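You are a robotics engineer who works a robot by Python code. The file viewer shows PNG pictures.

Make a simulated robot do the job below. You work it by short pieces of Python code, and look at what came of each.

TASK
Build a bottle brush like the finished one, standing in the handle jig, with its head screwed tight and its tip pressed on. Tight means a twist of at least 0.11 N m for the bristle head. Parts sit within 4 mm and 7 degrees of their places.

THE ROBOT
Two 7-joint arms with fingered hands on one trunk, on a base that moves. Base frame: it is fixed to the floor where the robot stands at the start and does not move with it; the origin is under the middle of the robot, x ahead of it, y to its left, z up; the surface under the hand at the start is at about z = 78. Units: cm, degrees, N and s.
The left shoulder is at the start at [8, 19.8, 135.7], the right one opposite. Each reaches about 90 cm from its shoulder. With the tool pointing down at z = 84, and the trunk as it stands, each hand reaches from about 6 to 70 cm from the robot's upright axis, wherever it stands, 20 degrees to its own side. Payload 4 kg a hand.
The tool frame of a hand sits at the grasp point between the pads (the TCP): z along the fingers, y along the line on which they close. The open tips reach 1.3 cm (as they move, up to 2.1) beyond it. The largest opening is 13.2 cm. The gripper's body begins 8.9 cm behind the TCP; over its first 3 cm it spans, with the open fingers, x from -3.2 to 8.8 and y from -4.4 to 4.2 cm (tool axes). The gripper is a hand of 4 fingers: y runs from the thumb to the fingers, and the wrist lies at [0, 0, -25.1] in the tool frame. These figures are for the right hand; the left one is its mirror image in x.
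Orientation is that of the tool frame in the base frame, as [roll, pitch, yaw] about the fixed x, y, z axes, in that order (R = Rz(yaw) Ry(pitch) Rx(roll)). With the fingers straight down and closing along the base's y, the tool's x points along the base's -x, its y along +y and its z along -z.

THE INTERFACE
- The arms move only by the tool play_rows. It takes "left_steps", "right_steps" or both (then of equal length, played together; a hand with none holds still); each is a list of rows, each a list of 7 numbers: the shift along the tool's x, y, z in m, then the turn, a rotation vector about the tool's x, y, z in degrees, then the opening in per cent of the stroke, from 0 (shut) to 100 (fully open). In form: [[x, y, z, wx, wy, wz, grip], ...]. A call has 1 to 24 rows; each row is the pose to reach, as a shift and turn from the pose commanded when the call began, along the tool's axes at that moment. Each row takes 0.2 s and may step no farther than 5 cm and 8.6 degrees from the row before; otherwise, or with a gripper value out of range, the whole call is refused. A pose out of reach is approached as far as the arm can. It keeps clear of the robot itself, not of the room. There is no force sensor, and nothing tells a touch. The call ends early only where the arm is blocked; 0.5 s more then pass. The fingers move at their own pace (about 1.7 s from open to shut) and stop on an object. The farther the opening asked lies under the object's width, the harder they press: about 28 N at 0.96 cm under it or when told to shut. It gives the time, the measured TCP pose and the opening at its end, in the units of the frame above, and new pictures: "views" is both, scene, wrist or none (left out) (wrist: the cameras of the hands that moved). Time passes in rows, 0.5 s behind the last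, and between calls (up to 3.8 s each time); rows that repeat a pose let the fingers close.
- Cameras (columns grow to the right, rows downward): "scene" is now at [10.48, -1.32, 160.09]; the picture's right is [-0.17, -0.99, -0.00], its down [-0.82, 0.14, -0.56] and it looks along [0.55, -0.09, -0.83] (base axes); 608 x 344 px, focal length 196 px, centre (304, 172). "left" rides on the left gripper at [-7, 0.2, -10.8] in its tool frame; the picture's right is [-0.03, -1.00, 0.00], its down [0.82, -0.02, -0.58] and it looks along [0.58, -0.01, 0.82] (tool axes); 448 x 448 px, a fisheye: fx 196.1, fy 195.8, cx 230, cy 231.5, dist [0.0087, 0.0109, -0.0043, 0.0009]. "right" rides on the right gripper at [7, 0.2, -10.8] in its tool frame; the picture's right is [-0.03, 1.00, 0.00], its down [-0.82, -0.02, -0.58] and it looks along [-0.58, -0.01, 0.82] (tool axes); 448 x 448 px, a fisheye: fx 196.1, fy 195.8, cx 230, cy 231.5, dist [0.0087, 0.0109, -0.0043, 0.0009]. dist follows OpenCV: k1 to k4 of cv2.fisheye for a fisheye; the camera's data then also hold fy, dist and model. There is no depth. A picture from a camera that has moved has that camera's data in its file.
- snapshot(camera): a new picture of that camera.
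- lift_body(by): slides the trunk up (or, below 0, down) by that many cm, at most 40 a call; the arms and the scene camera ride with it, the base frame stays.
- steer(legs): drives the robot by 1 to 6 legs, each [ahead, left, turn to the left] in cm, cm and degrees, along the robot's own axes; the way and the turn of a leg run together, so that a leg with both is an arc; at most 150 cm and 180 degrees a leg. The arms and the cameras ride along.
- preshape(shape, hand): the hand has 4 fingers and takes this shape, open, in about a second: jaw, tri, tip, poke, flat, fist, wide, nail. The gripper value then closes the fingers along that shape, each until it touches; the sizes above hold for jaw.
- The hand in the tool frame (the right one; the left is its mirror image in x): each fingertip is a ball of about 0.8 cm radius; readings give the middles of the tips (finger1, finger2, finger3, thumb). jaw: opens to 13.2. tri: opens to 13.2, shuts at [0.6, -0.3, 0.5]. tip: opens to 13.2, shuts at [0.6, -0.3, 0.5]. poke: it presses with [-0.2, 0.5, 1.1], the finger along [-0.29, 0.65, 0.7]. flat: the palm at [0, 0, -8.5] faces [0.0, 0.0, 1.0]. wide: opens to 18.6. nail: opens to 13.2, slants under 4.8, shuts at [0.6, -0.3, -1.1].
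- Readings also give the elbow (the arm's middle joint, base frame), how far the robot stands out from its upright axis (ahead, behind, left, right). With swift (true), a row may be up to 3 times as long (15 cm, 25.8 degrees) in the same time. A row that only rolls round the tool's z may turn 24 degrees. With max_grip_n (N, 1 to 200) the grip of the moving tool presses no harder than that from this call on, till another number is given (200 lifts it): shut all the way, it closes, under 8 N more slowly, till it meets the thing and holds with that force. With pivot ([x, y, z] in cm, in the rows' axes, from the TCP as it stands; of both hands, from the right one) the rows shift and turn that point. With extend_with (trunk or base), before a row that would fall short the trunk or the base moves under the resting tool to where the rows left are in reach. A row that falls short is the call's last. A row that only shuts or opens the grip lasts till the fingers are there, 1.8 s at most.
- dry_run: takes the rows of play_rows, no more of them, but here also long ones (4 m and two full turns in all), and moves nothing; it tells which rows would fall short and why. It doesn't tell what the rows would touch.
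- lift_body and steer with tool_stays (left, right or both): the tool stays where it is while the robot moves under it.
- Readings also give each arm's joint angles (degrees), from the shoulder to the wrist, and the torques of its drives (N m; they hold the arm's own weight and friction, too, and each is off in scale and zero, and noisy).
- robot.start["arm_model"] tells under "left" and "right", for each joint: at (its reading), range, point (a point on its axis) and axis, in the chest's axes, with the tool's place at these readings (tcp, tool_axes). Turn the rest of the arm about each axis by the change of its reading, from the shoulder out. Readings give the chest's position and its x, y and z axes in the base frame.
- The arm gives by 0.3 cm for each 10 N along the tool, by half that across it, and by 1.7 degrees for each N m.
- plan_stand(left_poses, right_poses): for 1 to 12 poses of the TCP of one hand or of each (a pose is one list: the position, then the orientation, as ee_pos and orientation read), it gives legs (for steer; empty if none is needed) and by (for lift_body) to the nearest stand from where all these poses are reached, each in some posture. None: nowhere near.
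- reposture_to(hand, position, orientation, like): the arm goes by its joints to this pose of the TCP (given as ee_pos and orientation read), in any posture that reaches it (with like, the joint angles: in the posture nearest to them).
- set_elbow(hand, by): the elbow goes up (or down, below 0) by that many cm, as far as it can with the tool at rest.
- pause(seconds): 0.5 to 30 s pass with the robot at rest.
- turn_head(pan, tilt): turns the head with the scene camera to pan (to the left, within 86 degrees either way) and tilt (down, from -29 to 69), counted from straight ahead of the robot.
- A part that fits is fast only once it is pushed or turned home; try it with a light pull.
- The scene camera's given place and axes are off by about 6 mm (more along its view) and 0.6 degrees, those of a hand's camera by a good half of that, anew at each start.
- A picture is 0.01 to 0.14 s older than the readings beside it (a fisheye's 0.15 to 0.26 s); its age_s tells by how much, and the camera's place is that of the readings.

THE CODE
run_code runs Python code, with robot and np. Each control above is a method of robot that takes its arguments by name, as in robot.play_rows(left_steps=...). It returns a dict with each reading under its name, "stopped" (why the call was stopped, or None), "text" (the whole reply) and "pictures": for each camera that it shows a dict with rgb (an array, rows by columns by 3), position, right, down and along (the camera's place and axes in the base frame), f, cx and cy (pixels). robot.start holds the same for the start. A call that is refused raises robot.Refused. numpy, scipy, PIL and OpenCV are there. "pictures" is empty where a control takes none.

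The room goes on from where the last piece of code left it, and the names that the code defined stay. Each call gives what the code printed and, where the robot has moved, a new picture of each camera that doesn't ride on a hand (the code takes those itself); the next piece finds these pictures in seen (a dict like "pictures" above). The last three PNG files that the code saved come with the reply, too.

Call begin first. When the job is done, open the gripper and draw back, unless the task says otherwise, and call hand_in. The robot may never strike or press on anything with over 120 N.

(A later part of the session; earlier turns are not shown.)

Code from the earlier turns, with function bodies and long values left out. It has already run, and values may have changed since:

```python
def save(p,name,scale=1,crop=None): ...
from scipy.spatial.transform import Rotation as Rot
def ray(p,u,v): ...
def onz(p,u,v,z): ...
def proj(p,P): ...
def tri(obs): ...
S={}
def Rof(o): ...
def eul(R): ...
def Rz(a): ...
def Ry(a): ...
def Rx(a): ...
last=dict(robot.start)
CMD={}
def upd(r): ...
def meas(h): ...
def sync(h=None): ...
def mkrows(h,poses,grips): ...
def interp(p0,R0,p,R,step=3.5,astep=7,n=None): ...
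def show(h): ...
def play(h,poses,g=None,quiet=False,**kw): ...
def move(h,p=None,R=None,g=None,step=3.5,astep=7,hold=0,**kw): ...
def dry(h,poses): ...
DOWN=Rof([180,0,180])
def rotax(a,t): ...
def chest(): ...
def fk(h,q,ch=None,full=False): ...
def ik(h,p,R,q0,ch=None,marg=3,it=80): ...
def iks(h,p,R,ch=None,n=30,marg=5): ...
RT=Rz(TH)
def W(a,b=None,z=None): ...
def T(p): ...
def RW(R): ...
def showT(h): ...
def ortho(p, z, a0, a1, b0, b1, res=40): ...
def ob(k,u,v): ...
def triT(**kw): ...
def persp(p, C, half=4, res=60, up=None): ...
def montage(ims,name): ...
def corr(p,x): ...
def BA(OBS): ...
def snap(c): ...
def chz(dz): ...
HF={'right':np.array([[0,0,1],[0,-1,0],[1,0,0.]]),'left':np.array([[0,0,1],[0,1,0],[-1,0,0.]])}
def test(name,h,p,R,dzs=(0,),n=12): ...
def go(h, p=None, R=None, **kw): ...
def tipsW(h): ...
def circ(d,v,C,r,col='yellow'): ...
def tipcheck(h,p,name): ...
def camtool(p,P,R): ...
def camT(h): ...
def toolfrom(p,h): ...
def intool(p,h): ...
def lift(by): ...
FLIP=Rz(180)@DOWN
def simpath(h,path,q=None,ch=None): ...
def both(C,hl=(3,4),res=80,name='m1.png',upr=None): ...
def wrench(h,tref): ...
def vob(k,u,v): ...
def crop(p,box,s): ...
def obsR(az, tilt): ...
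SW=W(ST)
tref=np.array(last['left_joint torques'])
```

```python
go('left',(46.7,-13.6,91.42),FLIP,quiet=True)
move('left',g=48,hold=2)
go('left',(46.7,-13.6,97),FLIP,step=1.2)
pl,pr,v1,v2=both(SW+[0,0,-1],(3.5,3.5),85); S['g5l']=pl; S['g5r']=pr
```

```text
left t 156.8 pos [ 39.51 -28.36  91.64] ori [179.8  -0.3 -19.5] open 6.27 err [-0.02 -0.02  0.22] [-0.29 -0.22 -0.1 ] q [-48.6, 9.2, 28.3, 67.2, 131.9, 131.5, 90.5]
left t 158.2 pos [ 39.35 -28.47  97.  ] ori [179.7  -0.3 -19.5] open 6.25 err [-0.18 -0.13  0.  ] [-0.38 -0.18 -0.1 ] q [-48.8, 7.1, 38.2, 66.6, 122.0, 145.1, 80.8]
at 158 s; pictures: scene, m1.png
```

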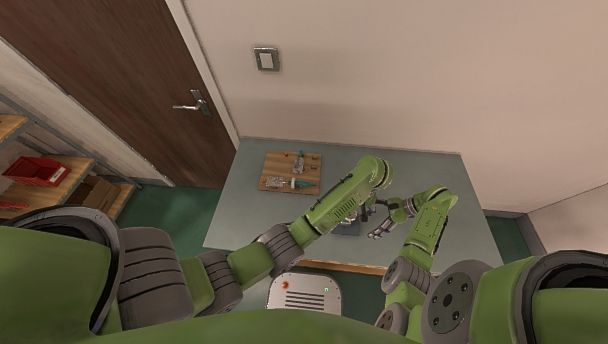

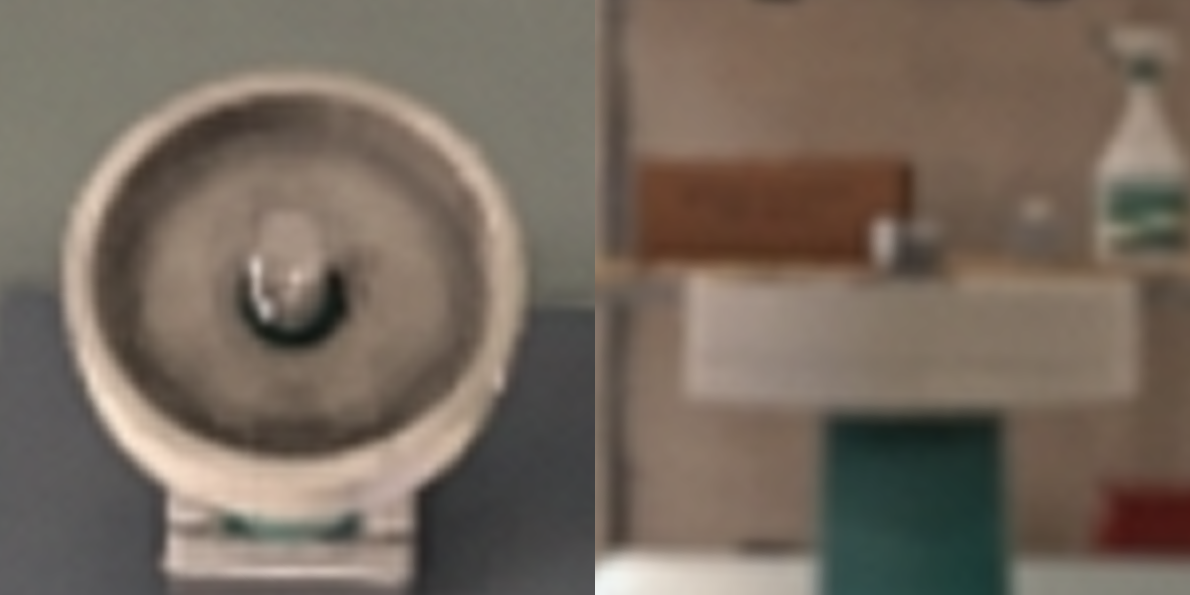

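```python
go('right',(48,-28,92),obsR(93,30))
go('right',(52,-30,102),obsR(90,15))
go('left',(58,3,102),FLIP)
go('left',(72,9.8,104),FLIP,g=55)
lift(-14.5)
RH=Rz(-2.9)@FLIP
go('left',(75.5,9.7,87),RH)
S['b1']=snap('left'); P,R=toolfrom(S['b1'],'left'); print(T(P),eul(RT.T@R),last['left_fingertips'])
save(S['b1'],'left.png',2)
ortho(S['b1'],81.78,66,85,3,17,50).save('o1.png')
```

```text
right t 159.1 pos [ 35.75 -42.62  92.  ] ori [-179.8   30.2 -106.6] open 13.2 err [-0.22 -0.27  0.  ] [ 0.14 -0.22 -0.3 ] q [34.8, -18.3, 60.9, 53.3, 144.7, 148.9, -91.9]
right t 161.1 pos [ 39.02 -45.51 102.17] ori [-179.7   15.  -109.3] open 13.2 err [-0.06  0.06  0.17] [-0.1  -0.27  0.02] q [26.8, -21.3, 80.0, 51.2, 128.2, 155.8, -87.8]
left t 162.9 pos [ 55.84 -16.44 102.03] ori [179.7  -0.2 -19.5] open 6.25 err [ 0.14 -0.    0.03] [-0.35 -0.09 -0.1 ] q [-23.3, 1.6, 53.7, 60.0, 115.5, 153.4, 48.6]
left t 164.4 pos [ 70.92 -14.59 104.07] ori [179.8  -0.2 -19.5] open 7.19 err [-0.25  0.08  0.07] [-0.26 -0.12 -0.1 ] q [-11.5, 35.4, 29.8, 42.7, 128.2, 137.3, 49.5]
chest [  8.24   1.48 126.58]
left T pos [71.93  9.82 89.53] T ori [179.8  -0.3  -0.1]
right T pos [ 51.9  -29.85  87.72] T ori [-179.7   15.   -89.9]
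left t 167.7 pos [ 74.57 -15.92  86.93] ori [-179.8    0.3  -22.1] open 7.19 err [ 0.13  0.01 -0.07] [0.3 0.2 0.2] q [-10.9, 52.0, 12.0, 32.9, 139.0, 120.0, 57.3]
[75.53  9.77 86.88] [-179.81    0.26   -2.62] [[-1.77, 4.44, 0.54], [1.83, 4.39, 0.43], [1.83, -4.42, 0.5], [-1.91, -4.39, 0.47]]
at 168 s; pictures: scene, left.png, o1.png
```

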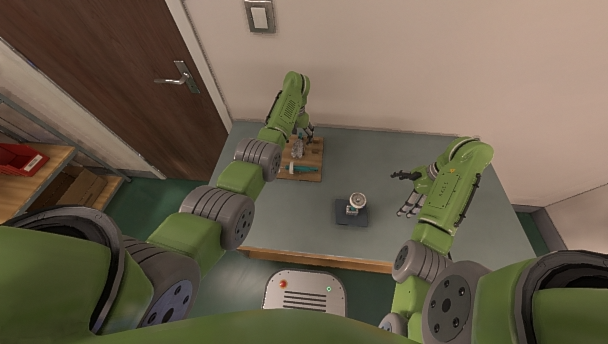

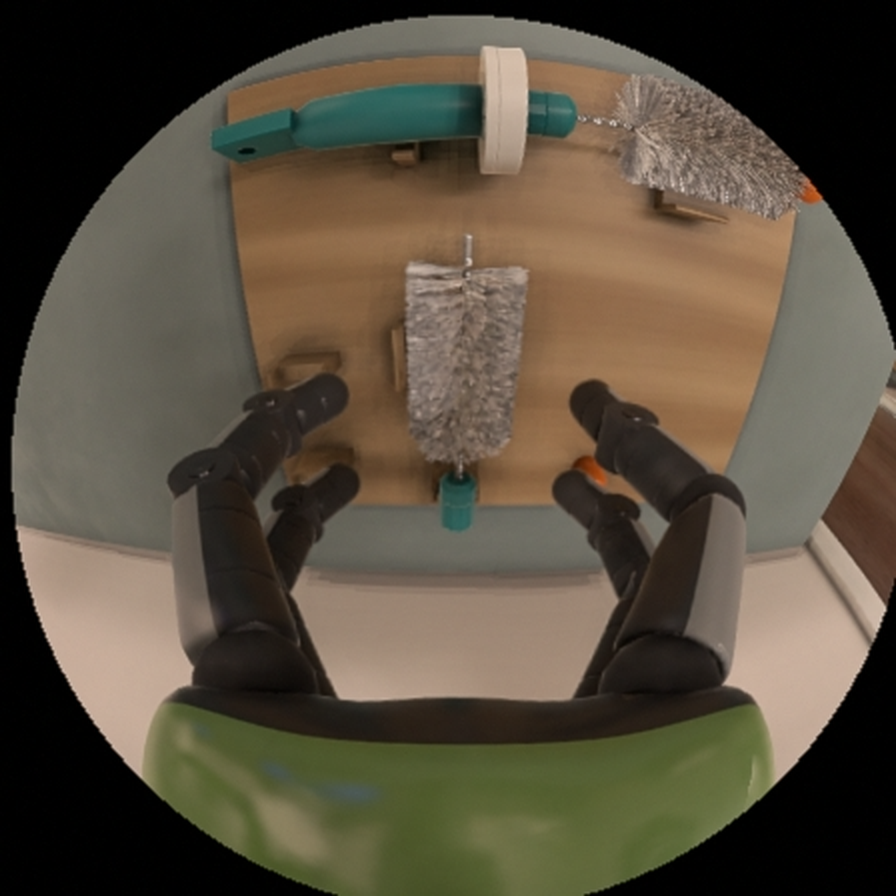

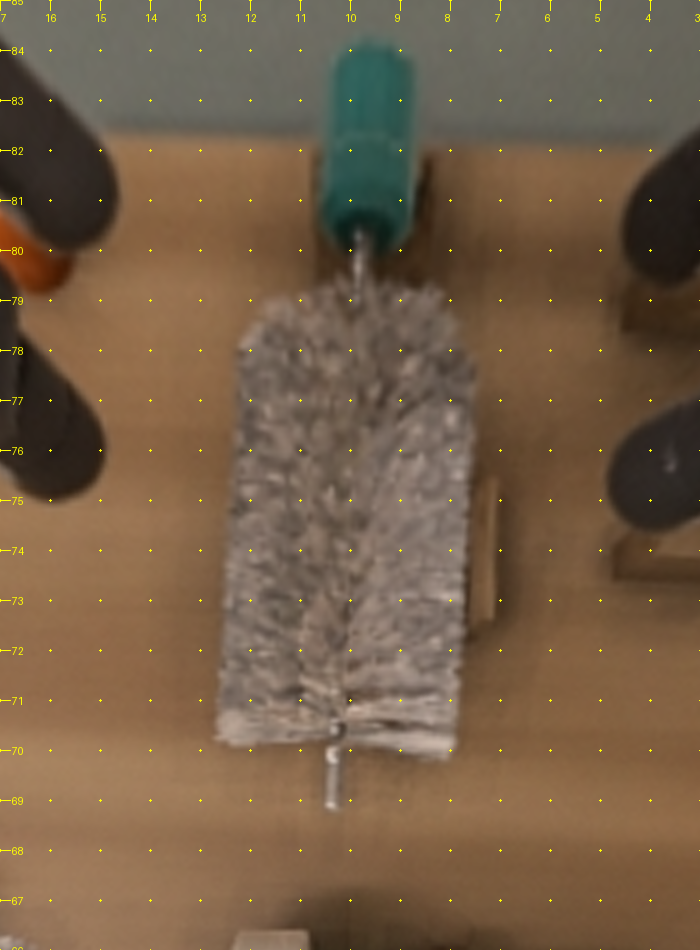

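```python
RH=Rz(-3.4)@FLIP
go('left',(75.6,9.85,84),RH,step=1.2,g=50); tref=np.array(last['left_joint torques'])
for z in [83.2,82.8,82.55]:
    go('left',(75.6,9.85,z),step=0.4,quiet=True); print(z,T(meas('left')[0]),wrench('left',tref))
S['b2']=snap('left'); P,R=toolfrom(S['b2'],'left'); print(T(P),last['left_fingertips'])
save(S['b2'],'left.png',4,(100,80,360,330))
```

```text
left t 168.7 pos [ 74.42 -15.71  83.94] ori [180.    0.  -22.7] open 6.55 err [-0.16  0.11 -0.06] [-0.   0.   0.1] q [-10.7, 52.5, 7.8, 32.7, 142.7, 113.5, 60.2]
83.2 [75.54  9.78 83.23] [ 1.02 -0.4  -2.78]
82.8 [75.46  9.88 82.88] [ 1.11 -0.75 -2.58]
82.55 [75.53  9.8  82.56] [ 0.97 -0.8  -2.79]
[75.35  9.82 82.39] [[-1.84, 4.06, 0.5], [1.82, 4.07, 0.49], [1.74, -4.03, 0.55], [-1.96, -4.11, 0.49]]
at 171 s; pictures: scene, left.png
```

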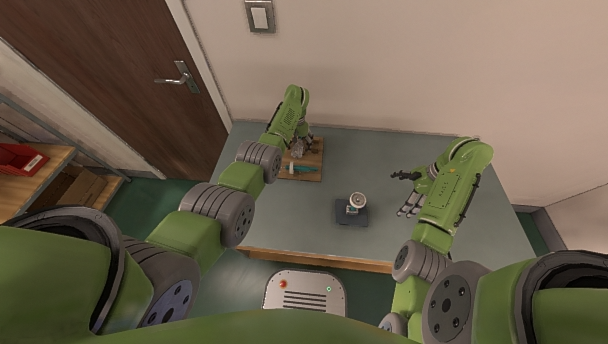

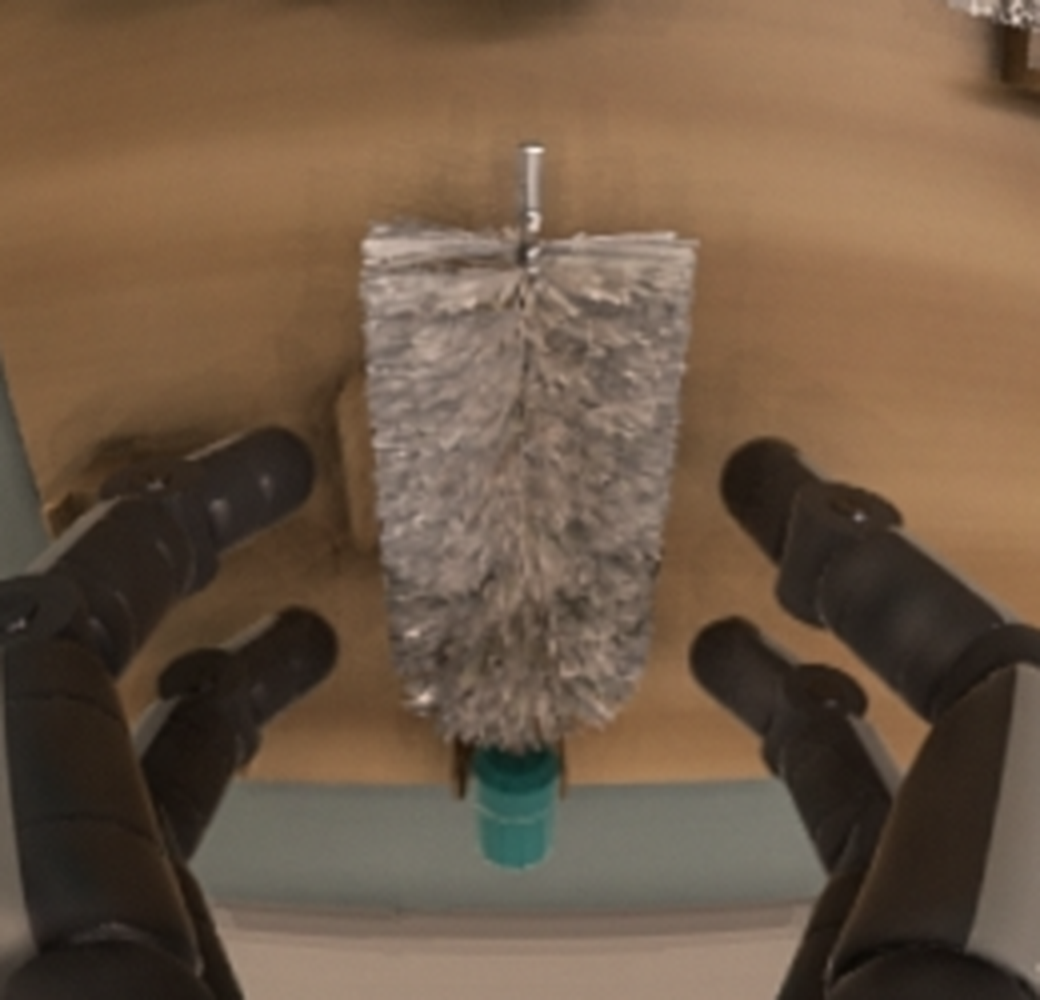

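```python
go('left',(75.55,9.92,82.5),quiet=True)
move('left',g=0,hold=3,max_grip_n=10); print(last['left_fingertips'],wrench('left',tref))
S['b3']=snap('left')
go('left',(75.55,9.92,85),step=0.6)
S['b4']=snap('left'); print(last['left_fingertips'])
montage([crop(S[k],(150,100,310,320),4) for k in ['b3','b4']],'m1.png')
```

```text
left t 173.9 pos [ 74.35 -15.91  82.41] ori [-179.9    0.   -22.6] open 3.64 err [-0.21 -0.17 -0.09] [ 0.09 -0.04  0.2 ] q [-10.9, 53.7, 5.3, 31.6, 144.5, 110.1, 62.1]
[[-1.83, 2.93, 0.45], [1.83, 2.73, 0.41], [1.88, -2.62, 0.43], [-1.88, -2.45, 0.47]] [ 1.09  0.98 -3.13]
left t 175.2 pos [ 74.48 -15.79  85.07] ori [180.   -0.1 -22.7] open 3.64 err [-0.08 -0.05  0.07] [-0.04 -0.09  0.1 ] q [-10.9, 51.4, 9.8, 33.8, 141.2, 116.3, 58.8]
[[-1.83, 2.93, 0.45], [1.83, 2.73, 0.41], [1.88, -2.62, 0.43], [-1.88, -2.45, 0.47]]
at 175 s; pictures: scene, m1.png
```

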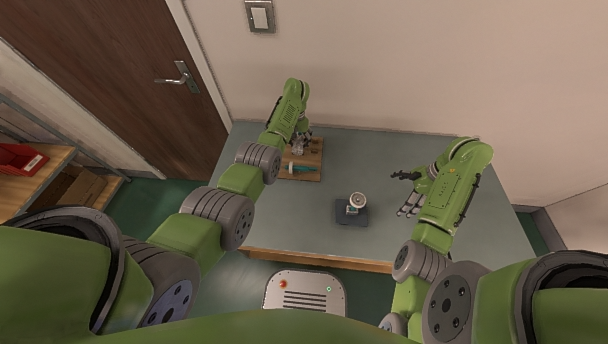

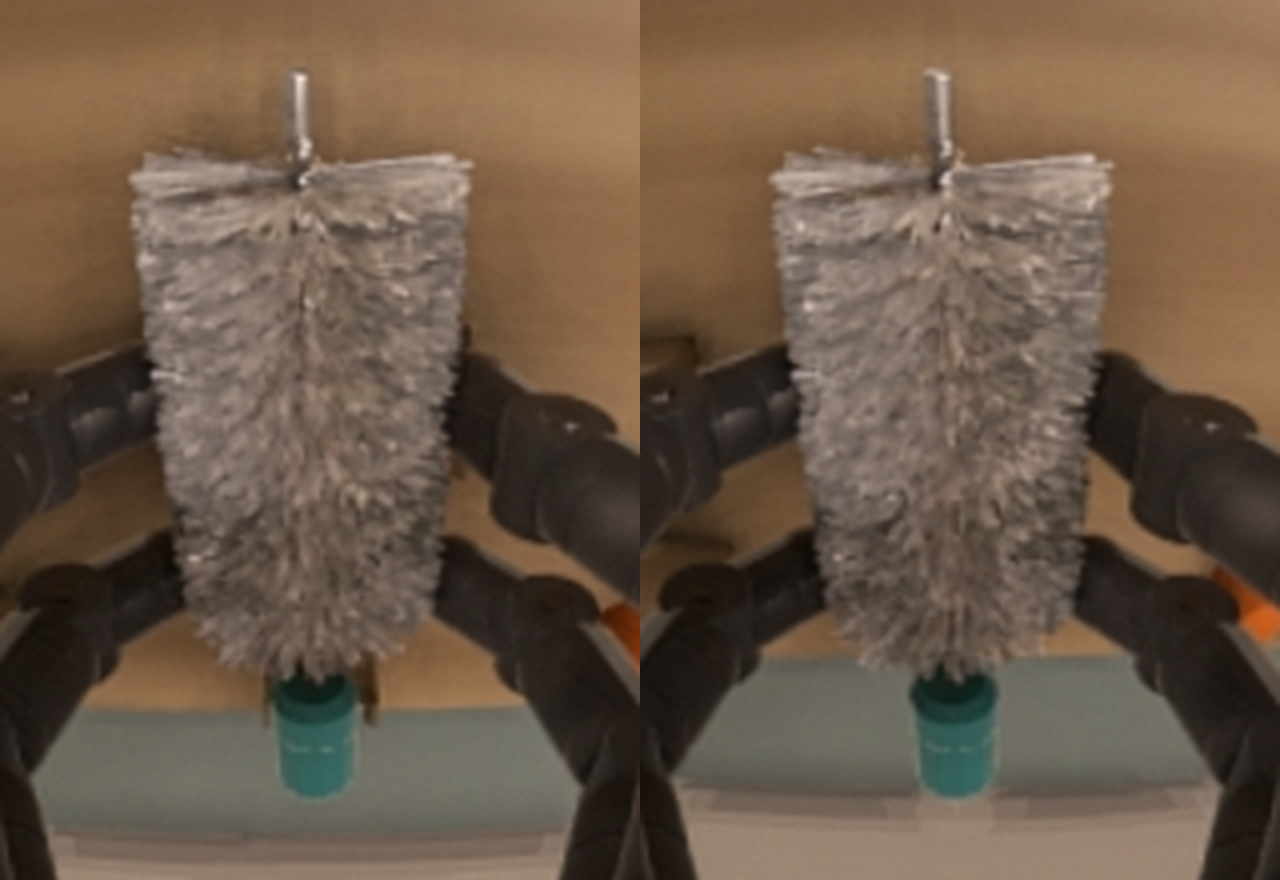

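```python
go('left',(73,9.9,90),step=1.5)
lift(15.5)
HL=HF['left']; print(Ry(-90)@DOWN)
path=[(W(63,10,104),RW(Rz(100)@DOWN)),(W(61,10,103),RW(Rz(20)@DOWN)),(W(58,8,103),RW(Rz(10)@Ry(-35)@DOWN)),(W(55,3,103),RW(Rz(5)@Ry(-65)@DOWN)),(W(52,-3,103),RW(Rz(-15)@HL)),(W(46.75,-13.6,104),RW(Rz(-35)@HL)),(W(46.75,-13.6,99),RW(Rz(-35)@HL))]
simpath('left',path)
```

```text
left t 176.6 pos [ 72.14 -14.97  90.  ] ori [-179.9   -0.1  -22.7] open 3.64 err [-0.   -0.06  0.  ] [ 0.05 -0.13  0.1 ] q [-11.3, 39.6, 26.1, 40.9, 129.7, 135.0, 47.7]
chest [  8.31   1.57 141.56]
left T pos [ 72.99   9.91 105.45] T ori [-179.9    0.    -3.3]
right T pos [ 51.99 -29.89 103.08] T ori [-179.8   15.   -89.9]
[[-0. -0.  1.]
 [ 0.  1.  0.]
 [-1.  0. -0.]]
[-14.   4.  66.  39. 126. 140. -31.] 0.02 elbow [ 17.  21. 125.] [ 34.  17. 123.] wrist [ 63.  10. 129.]
[ -14.   -5.   81.   28.  132.  131. -103.] 0.01 elbow [ 15.  22. 125.] [ 31.  17. 124.] wrist [ 61.  10. 128.]
[-30. -43.  81.  69. 129.  95. -80.] 0.0 elbow [  6.  27. 129.] [ 18.  21. 118.] wrist [ 44.   6. 124.]
[-52. -48.  63.  79. 101.  73. -40.] 0.0 elbow [  8.  31. 130.] [ 13.  25. 115.] wrist [ 32.   1. 114.]
[-57. -42.  41.  81.  65.  50.   3.] 0.0 elbow [ 10.  31. 129.] [ 12.  28. 112.] wrist [ 28.   4. 103.]
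[-64. -40.  41.  80.  66.  35.   8.] 0.0 elbow [ 11.  31. 129.] [ 13.  27. 112.] wrist [ 26.   1. 104.]
[-64. -32.  31.  76.  55.  38.  20.] 0.0 elbow [ 12.  29. 127.] [ 14.  26. 111.] wrist [26.  1. 99.]
at 179 s; pictures: scene
```

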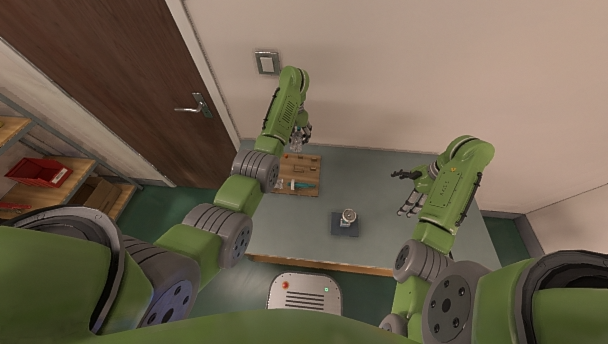

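```python
for p,R in path[:6]: go('left',T(p),RT.T@R)
go('right',(48,-28,94),obsR(93,30))
go('right',(47.2,-24.5,91),obsR(93,42))
pl=snap('left'); pr=snap('right'); S['c1l']=pl; S['c1r']=pr
v1=persp(pl,SW+[0,0,9],(4.5,10),48); v2=persp(pr,SW+[0,0,6],(6.5,10),48); montage([v1,v2],'m1.png'); save(pl,'left.png',2)
```

```text
left t 181.7 pos [ 62.55 -11.52 103.99] ori [179.9  -0.3 -99.6] open 3.64 err [-0.19 -0.03 -0.01] [-0.28  0.15 -0.2 ] q [-13.4, 3.7, 65.7, 40.3, 125.5, 141.1, -31.4]
left t 184.6 pos [ 60.74 -10.74 102.97] ori [ 179.9   -0.4 -179.6] open 3.64 err [-0.12  0.09 -0.03] [ 0.1  0.4 -0.2] q [-14.0, -4.7, 79.7, 29.7, 131.6, 132.3, -104.7]
left t 186.3 pos [ 57.43 -11.76 103.04] ori [-179.6   35.   170.8] open 3.64 err [ 0.07 -0.04  0.04] [-0.32  0.05 -0.03] q [-29.5, -42.3, 78.7, 70.8, 129.5, 95.1, -80.3]
left t 187.9 pos [ 52.93 -15.52 103.09] ori [-179.8   65.2  165.9] open 3.64 err [ 0.06 -0.08  0.09] [-0.13 -0.17  0.12] q [-51.4, -46.5, 60.4, 80.7, 100.7, 73.4, -40.3]
left t 189.5 pos [ 47.96 -20.12 103.09] ori [ -6.9  89.9 -41.5] open 3.59 err [-0.09 -0.02  0.09] [-0.07 -0.08 -0.2 ] q [-56.6, -40.6, 38.1, 82.0, 65.0, 49.6, 2.9]
left t 191.3 pos [ 39.35 -28.16 104.  ] ori [-136.5   89.9  169.5] open 3.59 err [-0.23  0.2   0.  ] [0.02 0.1  0.4 ] q [-64.1, -39.1, 38.8, 82.1, 66.8, 35.3, 7.3]
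right t 192.5 pos [ 35.87 -42.45  93.86] ori [-179.8   30.2 -106.4] open 13.2 err [-0.1  -0.1  -0.14] [ 0.14 -0.22 -0.1 ] q [34.6, -19.8, 65.4, 48.6, 147.4, 145.3, -89.7]
right t 193.3 pos [ 36.32 -38.76  90.87] ori [ 179.8   42.2 -106.5] open 13.2 err [-0.06  0.03 -0.13] [0.23 0.09 0.03] q [35.9, -15.5, 57.4, 43.7, 156.2, 145.0, -91.4]
at 193 s; pictures: scene, m1.png, left.png
```

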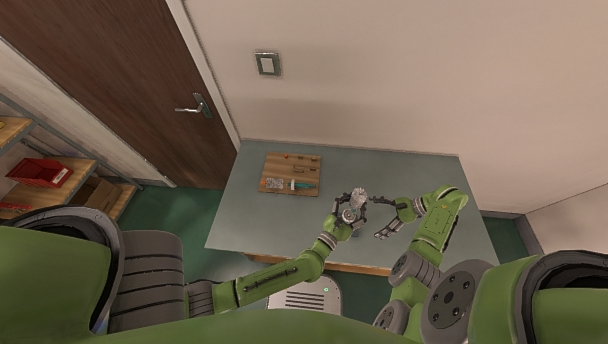

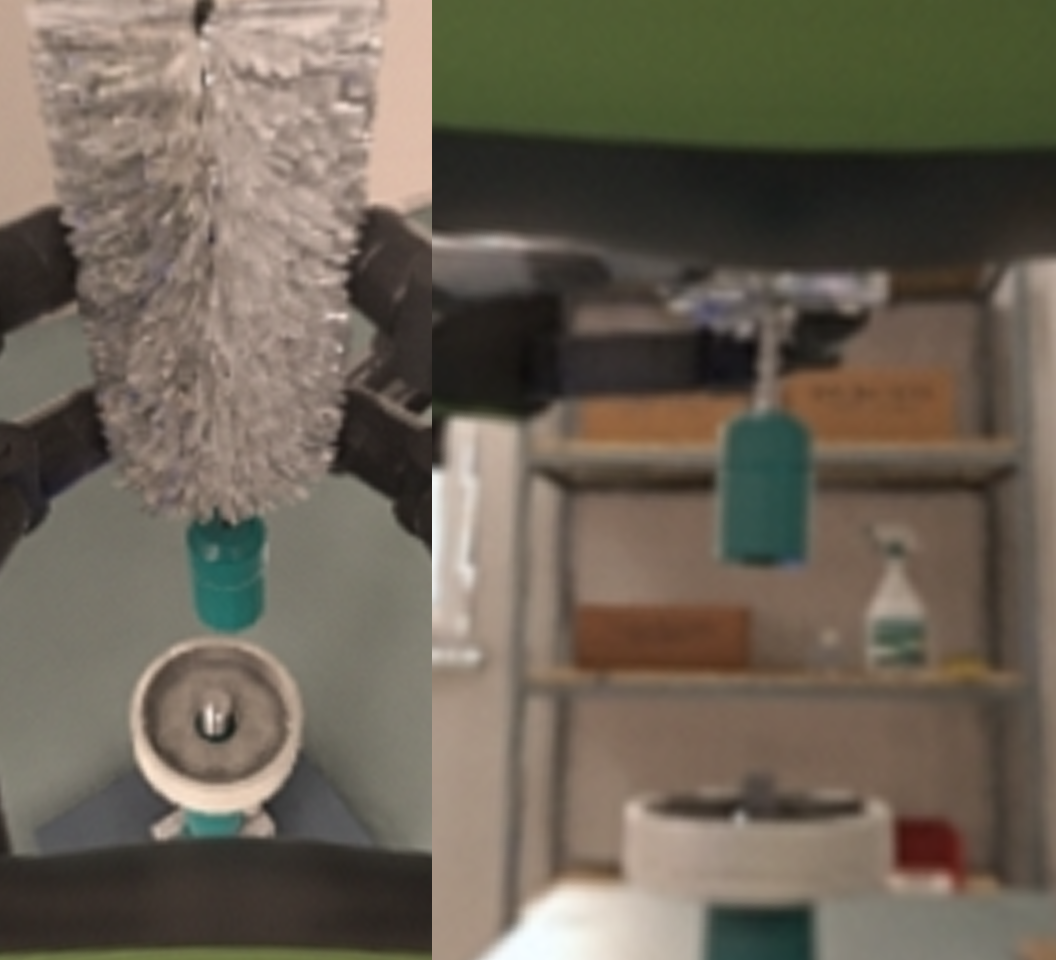

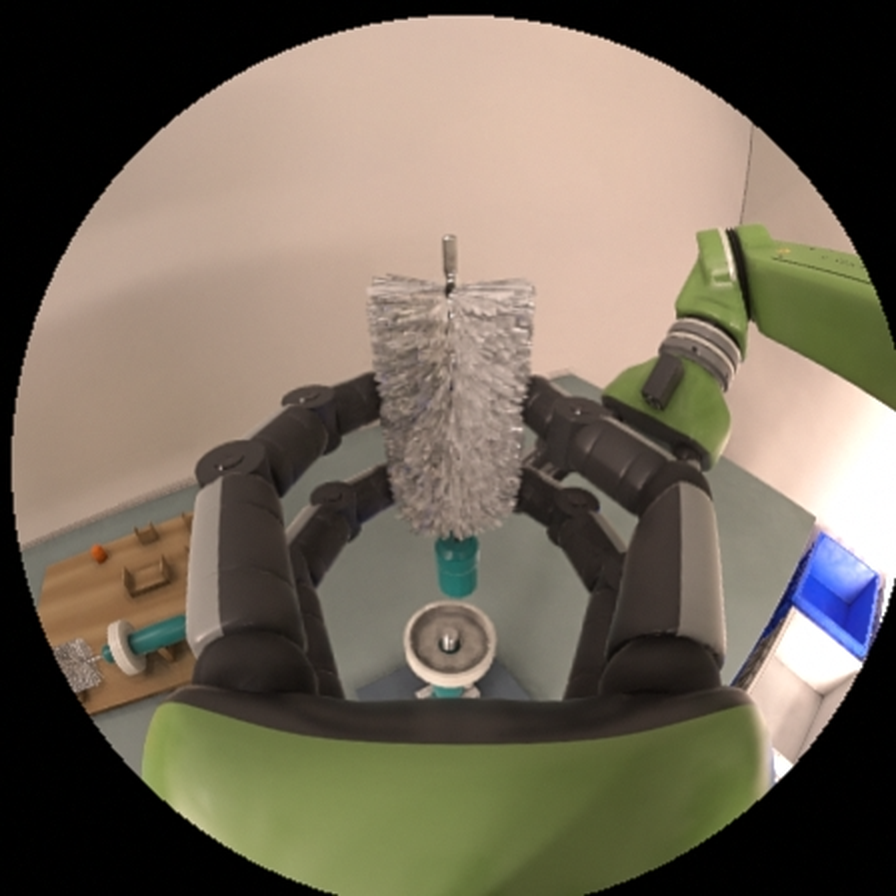

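```python
go('right',(47.2,-27,100),obsR(93,42))
pl=snap('left'); pr=snap('right'); S['c2l']=pl; S['c2r']=pr
v1=persp(pl,SW+[0,0,12],(4.5,9),58); v2=persp(pr,SW+[0,0,9.5],(5.5,10),52); montage([v1,v2],'m1.png')
```

```text
right t 194.4 pos [ 35.45 -41.18  99.93] ori [-180.    41.9 -106.5] open 13.2 err [-0.1  -0.03 -0.07] [-0.1   0.03 -0.1 ] q [38.6, -21.1, 81.2, 31.8, 141.2, 162.9, -105.5]
at 194 s; pictures: scene, m1.png
```

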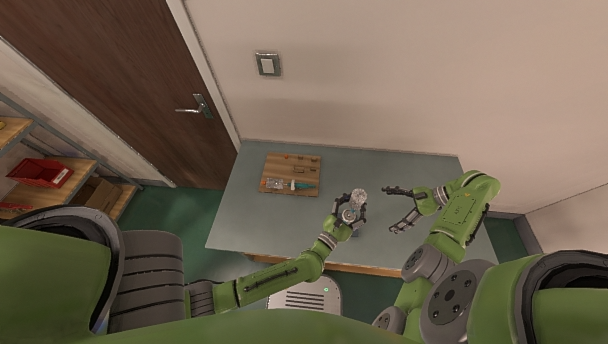

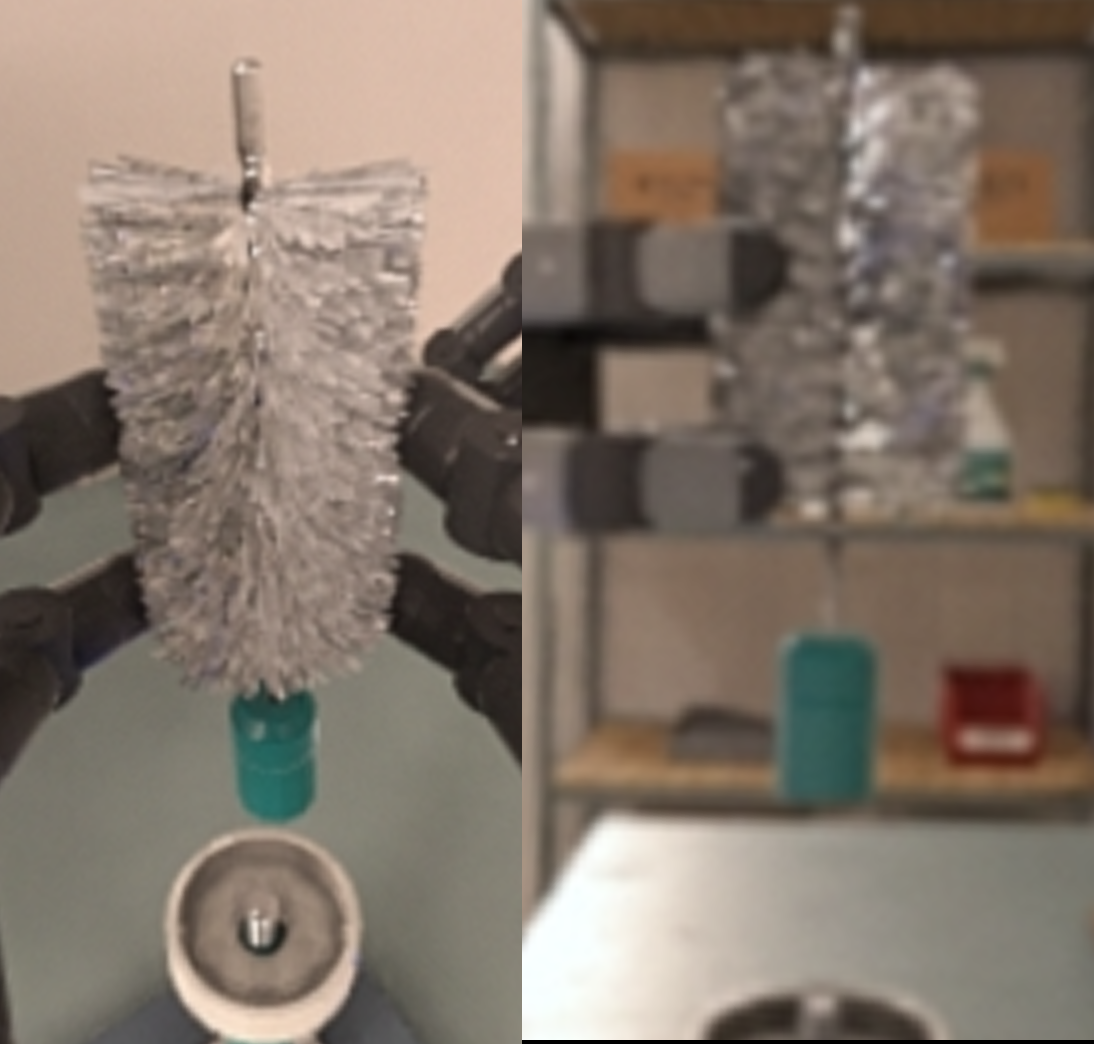

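```python
def axis2(va,A,vb,B):
    def plane(v,P):
        n=np.cross(ray(v,*P[0]),ray(v,*P[1])); n/=np.linalg.norm(n); return n,n@v['position']
    (n1,d1),(n2,d2)=plane(va,A),plane(vb,B)
    def at(z): return np.linalg.solve(np.array([n1,n2,[0,0,1]]),[d1,d2,z])
    return at
at=axis2(v1,[(247,62),(277,790)],v2,[(849-522,8),(826-522,800)])
Ftop,Fbot=at(110.7),at(96.0); dirn=(Ftop-Fbot)/np.linalg.norm(Ftop-Fbot)
print(T(Ftop),T(Fbot),np.degrees(T(dirn)[:2]))
Xs,e=tri([(v1,262,908),(v2,821-522,1000)]); print('stud',T(Xs),e)
Xw,e=tri([(v1,247,62),(v2,849-522,8)]); print('wire',T(Xw),e)
Xf,e=tri([(v1,277,790),(v2,826-522,800)]); print('ferrule bottom',T(Xf),e)
Pt,Rt=toolfrom(pl,'left'); print('tool',T(Pt),T(CMD['left'][0]),Rot.from_matrix(Rt@CMD['left'][1].T).as_rotvec(degrees=True))
print('in tool',Rt.T@(Fbot-Pt),Rt.T@(Ftop-Pt))
```

```text
[ 47.51 -13.88 110.7 ] [ 47.11 -14.28  96.  ] [1.58 1.57]
stud [ 46.88 -13.59  91.98] [array([-3.4, -4.4]), array([-6.3,  2.9])]
wire [ 47.54 -13.95 110.88] [array([  3.1, -11.1]), array([1. , 7.5])]
ferrule bottom [ 47.03 -14.16  96.15] [array([-2.3, -3.2]), array([-4.1,  2.3])]
tool [ 46.47 -13.59 103.94] [ 46.75 -13.6  104.  ] [-0.03  0.03  0.22]
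in tool [ 7.94 -0.19  0.92] [-6.76  0.36  1.02]
at 194 s; pictures: none, as the robot has not moved
```

```python
def align(d):
    z=np.array([0,0,1.]); ax=np.cross(d,z); s=np.linalg.norm(ax)
    return Rot.from_rotvec(ax/s*np.arcsin(s)).as_matrix()
p0,R0=CMD['left']; Fb=W(47.08,-14.22,96.1); Q=align(dirn)
FT=R0.T@(Fb-p0)   # ferrule bottom in commanded tool frame
RL=Q@R0; tgt=W(46.88,-13.59,92.6)
go('right',(47.2,-23.5,90),obsR(93,42))
go('left',T(tgt-RL@FT+[0,0,1.5]),RT.T@RL,step=1)
go('left',T(tgt-RL@FT),RT.T@RL,step=0.7)
pl,pr,v1,v2=both(SW+[0,0,1],(3.3,4),90)
```

```text
right t 195.6 pos [ 36.81 -37.63  89.81] ori [ 179.8   42.  -106.5] open 13.2 err [ 0.1   0.21 -0.19] [0.04 0.14 0.03] q [34.1, -16.4, 57.2, 43.2, 160.1, 140.2, -87.2]
left t 196.5 pos [ 39.35 -27.75 102.15] ori [77.3 87.9 23.1] open 3.59 err [0.03 0.08 0.15] [-0.14  0.07  0.2 ] q [-64.3, -35.6, 32.4, 82.1, 61.0, 36.6, 11.0]
left t 197.4 pos [ 39.32 -27.82 100.43] ori [79.  88.  24.8] open 3.59 err [-0.    0.01 -0.07] [-0.12  0.19  0.2 ] q [-64.1, -33.1, 29.5, 80.1, 57.2, 37.3, 15.0]
at 197 s; pictures: scene, m1.png
```

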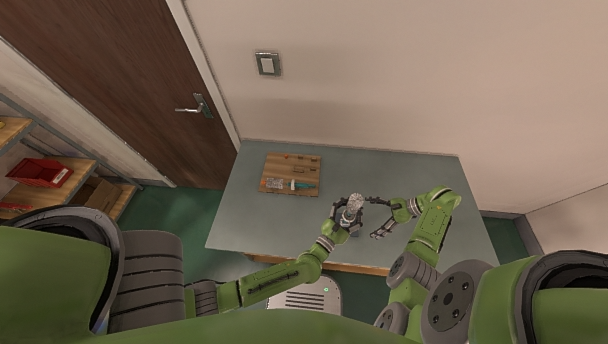

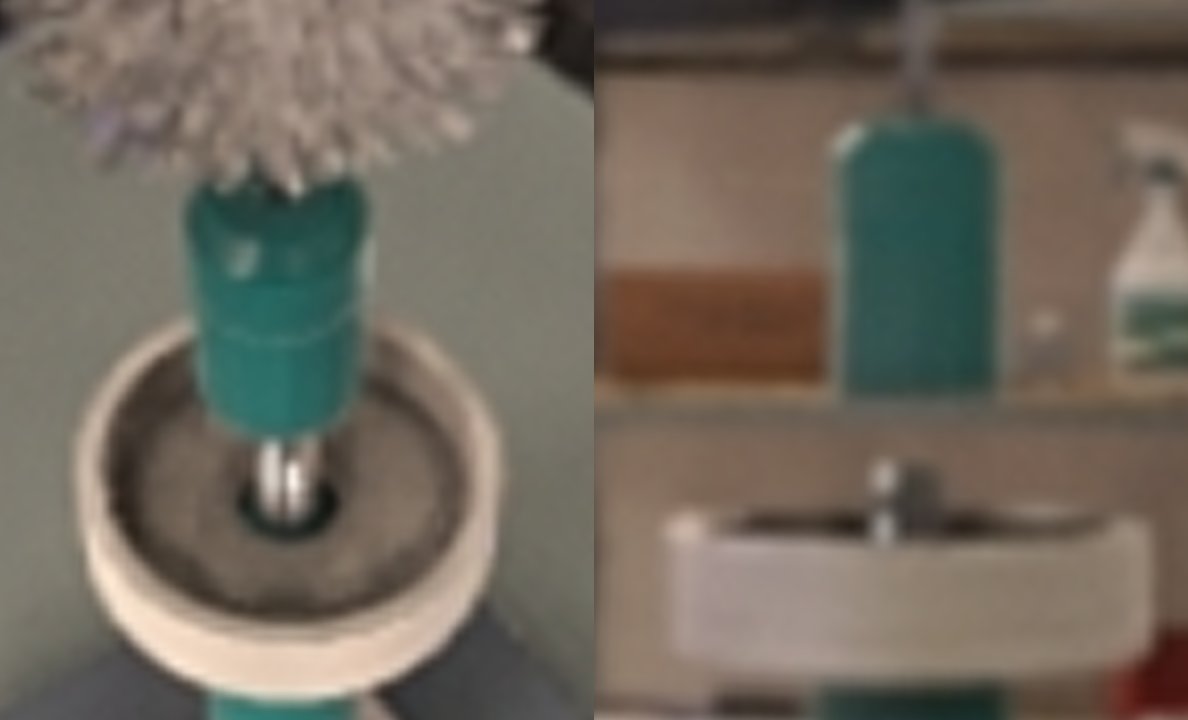

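```python
pc=T(CMD['left'][0])+[-0.065,-0.075,-0.3]
go('left',pc,quiet=True); tref=np.array(last['left_joint torques']); z0=pc[2]
for dz in np.arange(0.25,2.0,0.2):
    go('left',[pc[0],pc[1],z0-dz],quiet=True); Fz=wrench('left',tref); print(round(dz,2),T(meas('left')[0]),Fz)
    if Fz[2]<-2.5: break
pl,pr,v1,v2=both(SW+[0,0,1],(3.3,4),90)
```

```text
0.25 [ 46.19 -13.36 100.07] [ 1.35 -0.69 -0.54]
0.45 [ 46.33 -13.33  99.91] [ 0.81 -0.62 -0.38]
0.65 [ 46.34 -13.16  99.56] [ 0.6  -0.58 -0.45]
0.85 [ 46.28 -13.19  99.32] [ 1.36 -0.58 -0.45]
1.05 [ 46.32 -13.32  99.17] [ 2.01 -1.53 -1.2 ]
1.25 [ 46.31 -13.39  99.08] [ 0.16 -1.27 -1.07]
1.45 [ 46.29 -13.2   98.79] [ 0.69 -1.31 -2.  ]
1.65 [ 46.29 -13.22  98.76] [ 1.   -1.59 -5.97]
at 202 s; pictures: scene, m1.png
```

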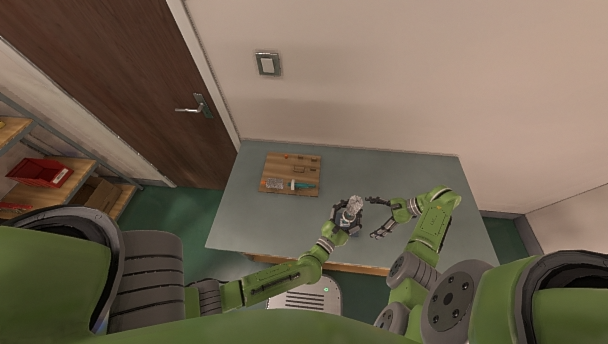

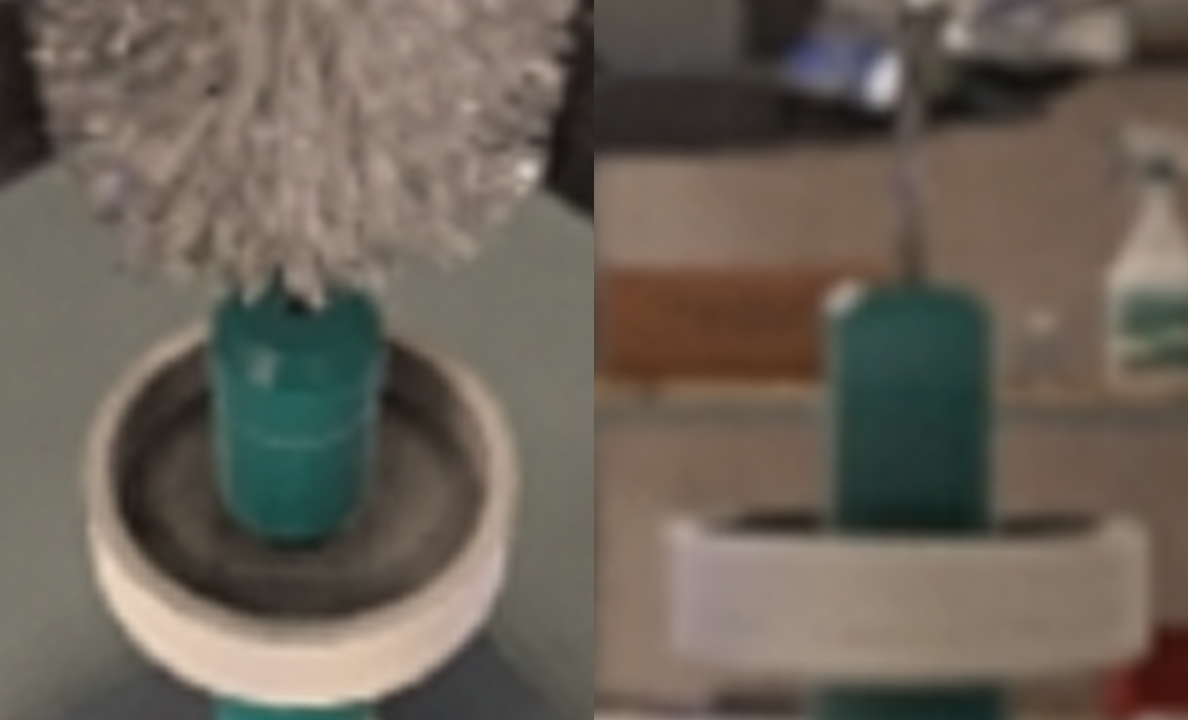

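```python
go('left',[pc[0],pc[1],z0-1.48],quiet=True); print(wrench('left',tref))
path=[(W(49,-29,101),RW(obsR(100,30))),(W(56,-23,105.5),RW(obsR(130,8))),(W(54,-18.6,105.5),RW(Rz(145)@DOWN)),(W(46.85,-13.62,105.5),RW(Rz(145)@DOWN)),(W(46.85,-13.62,103.7),RW(Rz(145)@DOWN))]
print(T(chest()[0]),last['trunk travel left (down, up)'])
simpath('right',path); dry('right',path)
```

```text
[-1.03  0.19 -3.8 ]
[  7.95   1.43 141.89] [-82.8, 1.2]
[  33.  -18.   84.   32.  134.  159. -106.] 0.0 elbow [ 11. -15. 126.] [ 25. -25. 122.] wrist [ 51. -41. 123.]
[  10.  -15.   89.   33.  124.  150. -110.] 0.0 elbow [ 12. -18. 126.] [ 29. -20. 125.] wrist [ 58. -26. 130.]
[   0.  -30.   94.   46.  123.  143. -112.] 0.0 elbow [  7. -18. 127.] [ 24. -18. 123.] wrist [ 54. -19. 131.]
[  -9.  -48.   94.   68.  118.  151. -109.] 0.01 elbow [  3. -20. 131.] [ 18. -18. 122.] wrist [ 47. -14. 131.]
[  -9.  -46.   89.   70.  120.  148. -107.] 0.0 elbow [  4. -20. 130.] [ 18. -18. 120.] wrist [ 47. -14. 129.]
every row is in reach
right fingertips at the last pose, as now bent (base frame): [[34.7, -34.2, 103.2], [32.6, -31.3, 103.2], [44.6, -22.7, 103.3], [46.8, -25.7, 103.2]]
at 203 s; pictures: scene
```

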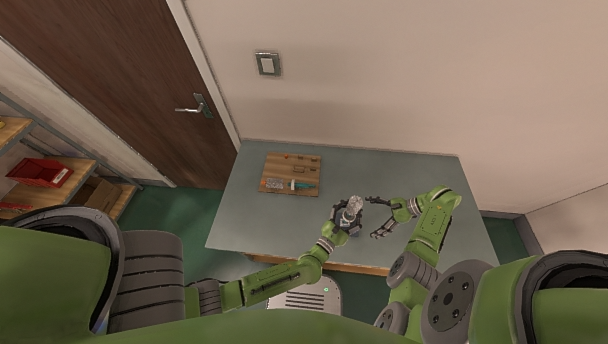

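```python
go('right',(48,-28,92),obsR(93,38))
for p,R in path[:3]: go('right',T(p),RT.T@R)
go('right',T(path[3][0]),RT.T@path[3][1],step=1.5)
pl=snap('left'); pr=snap('right'); save(pl,'left.png',2); save(pr,'right.png',2)
```

```text
right t 203.5 pos [ 36.09 -42.25  92.03] ori [-179.8   37.9 -106.5] open 13.2 err [0.12 0.1  0.03] [-0.14 -0.12 -0.22] q [37.3, -13.5, 61.1, 39.9, 152.9, 144.6, -92.5]
right t 204.7 pos [ 36.58 -43.5  101.21] ori [-179.6   30.1  -99.6] open 13.2 err [-0.01  0.13  0.21] [ 0.04 -0.36 -0.4 ] q [33.4, -19.7, 85.4, 32.0, 134.4, 159.4, -105.7]
right t 206.5 pos [ 45.13 -40.14 105.75] ori [-179.6    8.1  -69.6] open 13.2 err [-0.05  0.16  0.25] [ 0.23 -0.34 -0.26] q [10.1, -16.1, 90.7, 33.1, 124.0, 150.1, -109.8]
right t 207.6 pos [ 44.75 -35.39 105.61] ori [-179.9   -0.2  -54.4] open 13.2 err [-0.01  0.09  0.11] [-0.1 -0.2  0. ] q [0.4, -28.7, 90.3, 52.2, 118.4, 149.6, -116.9]
right t 209.8 pos [ 39.67 -28.42 105.54] ori [-179.9   -0.1  -54.5] open 13.2 err [ 0.   -0.01  0.04] [-0.02 -0.14 -0.1 ] q [-8.5, -47.0, 92.3, 71.2, 111.5, 157.7, -114.8]
at 210 s; pictures: scene, left.png, right.png
```

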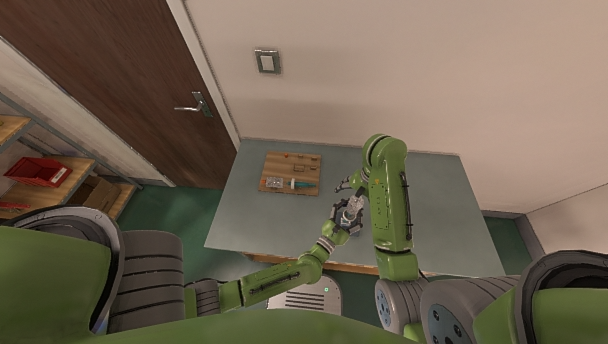

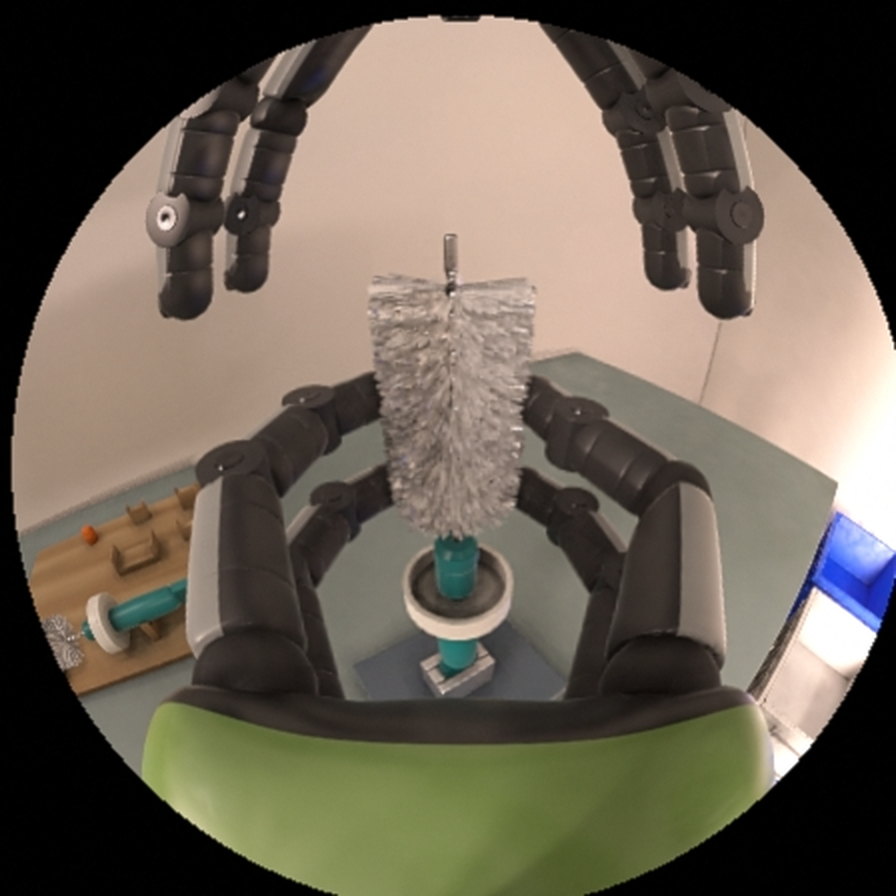

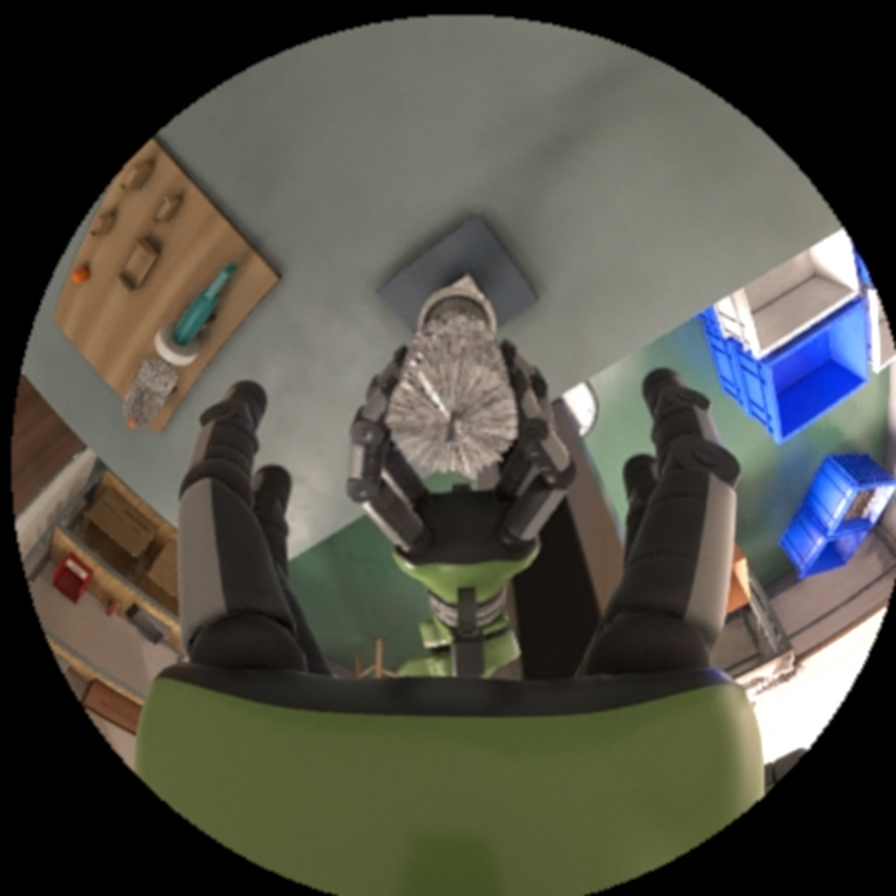

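```python
Xw,e=tri([(pl,451/2,236/2),(pr,451/2,437/2)]); Pt,Rt=toolfrom(pr,'right'); print(T(Xw),e,'in right tool',Rt.T@(Xw-Pt))
go('right',(46.85,-13.62,103.7),step=1,g=45,hold=6)
pl=snap('left'); pr=snap('right'); Pt,Rt=toolfrom(pr,'right'); print(T(Pt))
montage([crop(pl,(140,90,310,260),3.5),crop(pr,(140,130,310,300),3.5)],'m1.png')
```

```text
[ 47.32 -13.88 105.45] [array([-2.2, -0.1]), array([ 2. , -0.2])] in right tool [ 0.47  0.01 -0.01]
right t 211.8 pos [ 39.57 -28.42 103.76] ori [-179.9   -0.1  -54.6] open 5.85 err [-0.1  -0.01  0.06] [-0.02 -0.14 -0.2 ] q [-8.5, -45.0, 86.5, 74.1, 114.0, 154.9, -112.4]
[ 46.79 -13.73 103.68]
at 212 s; pictures: scene, m1.png
```

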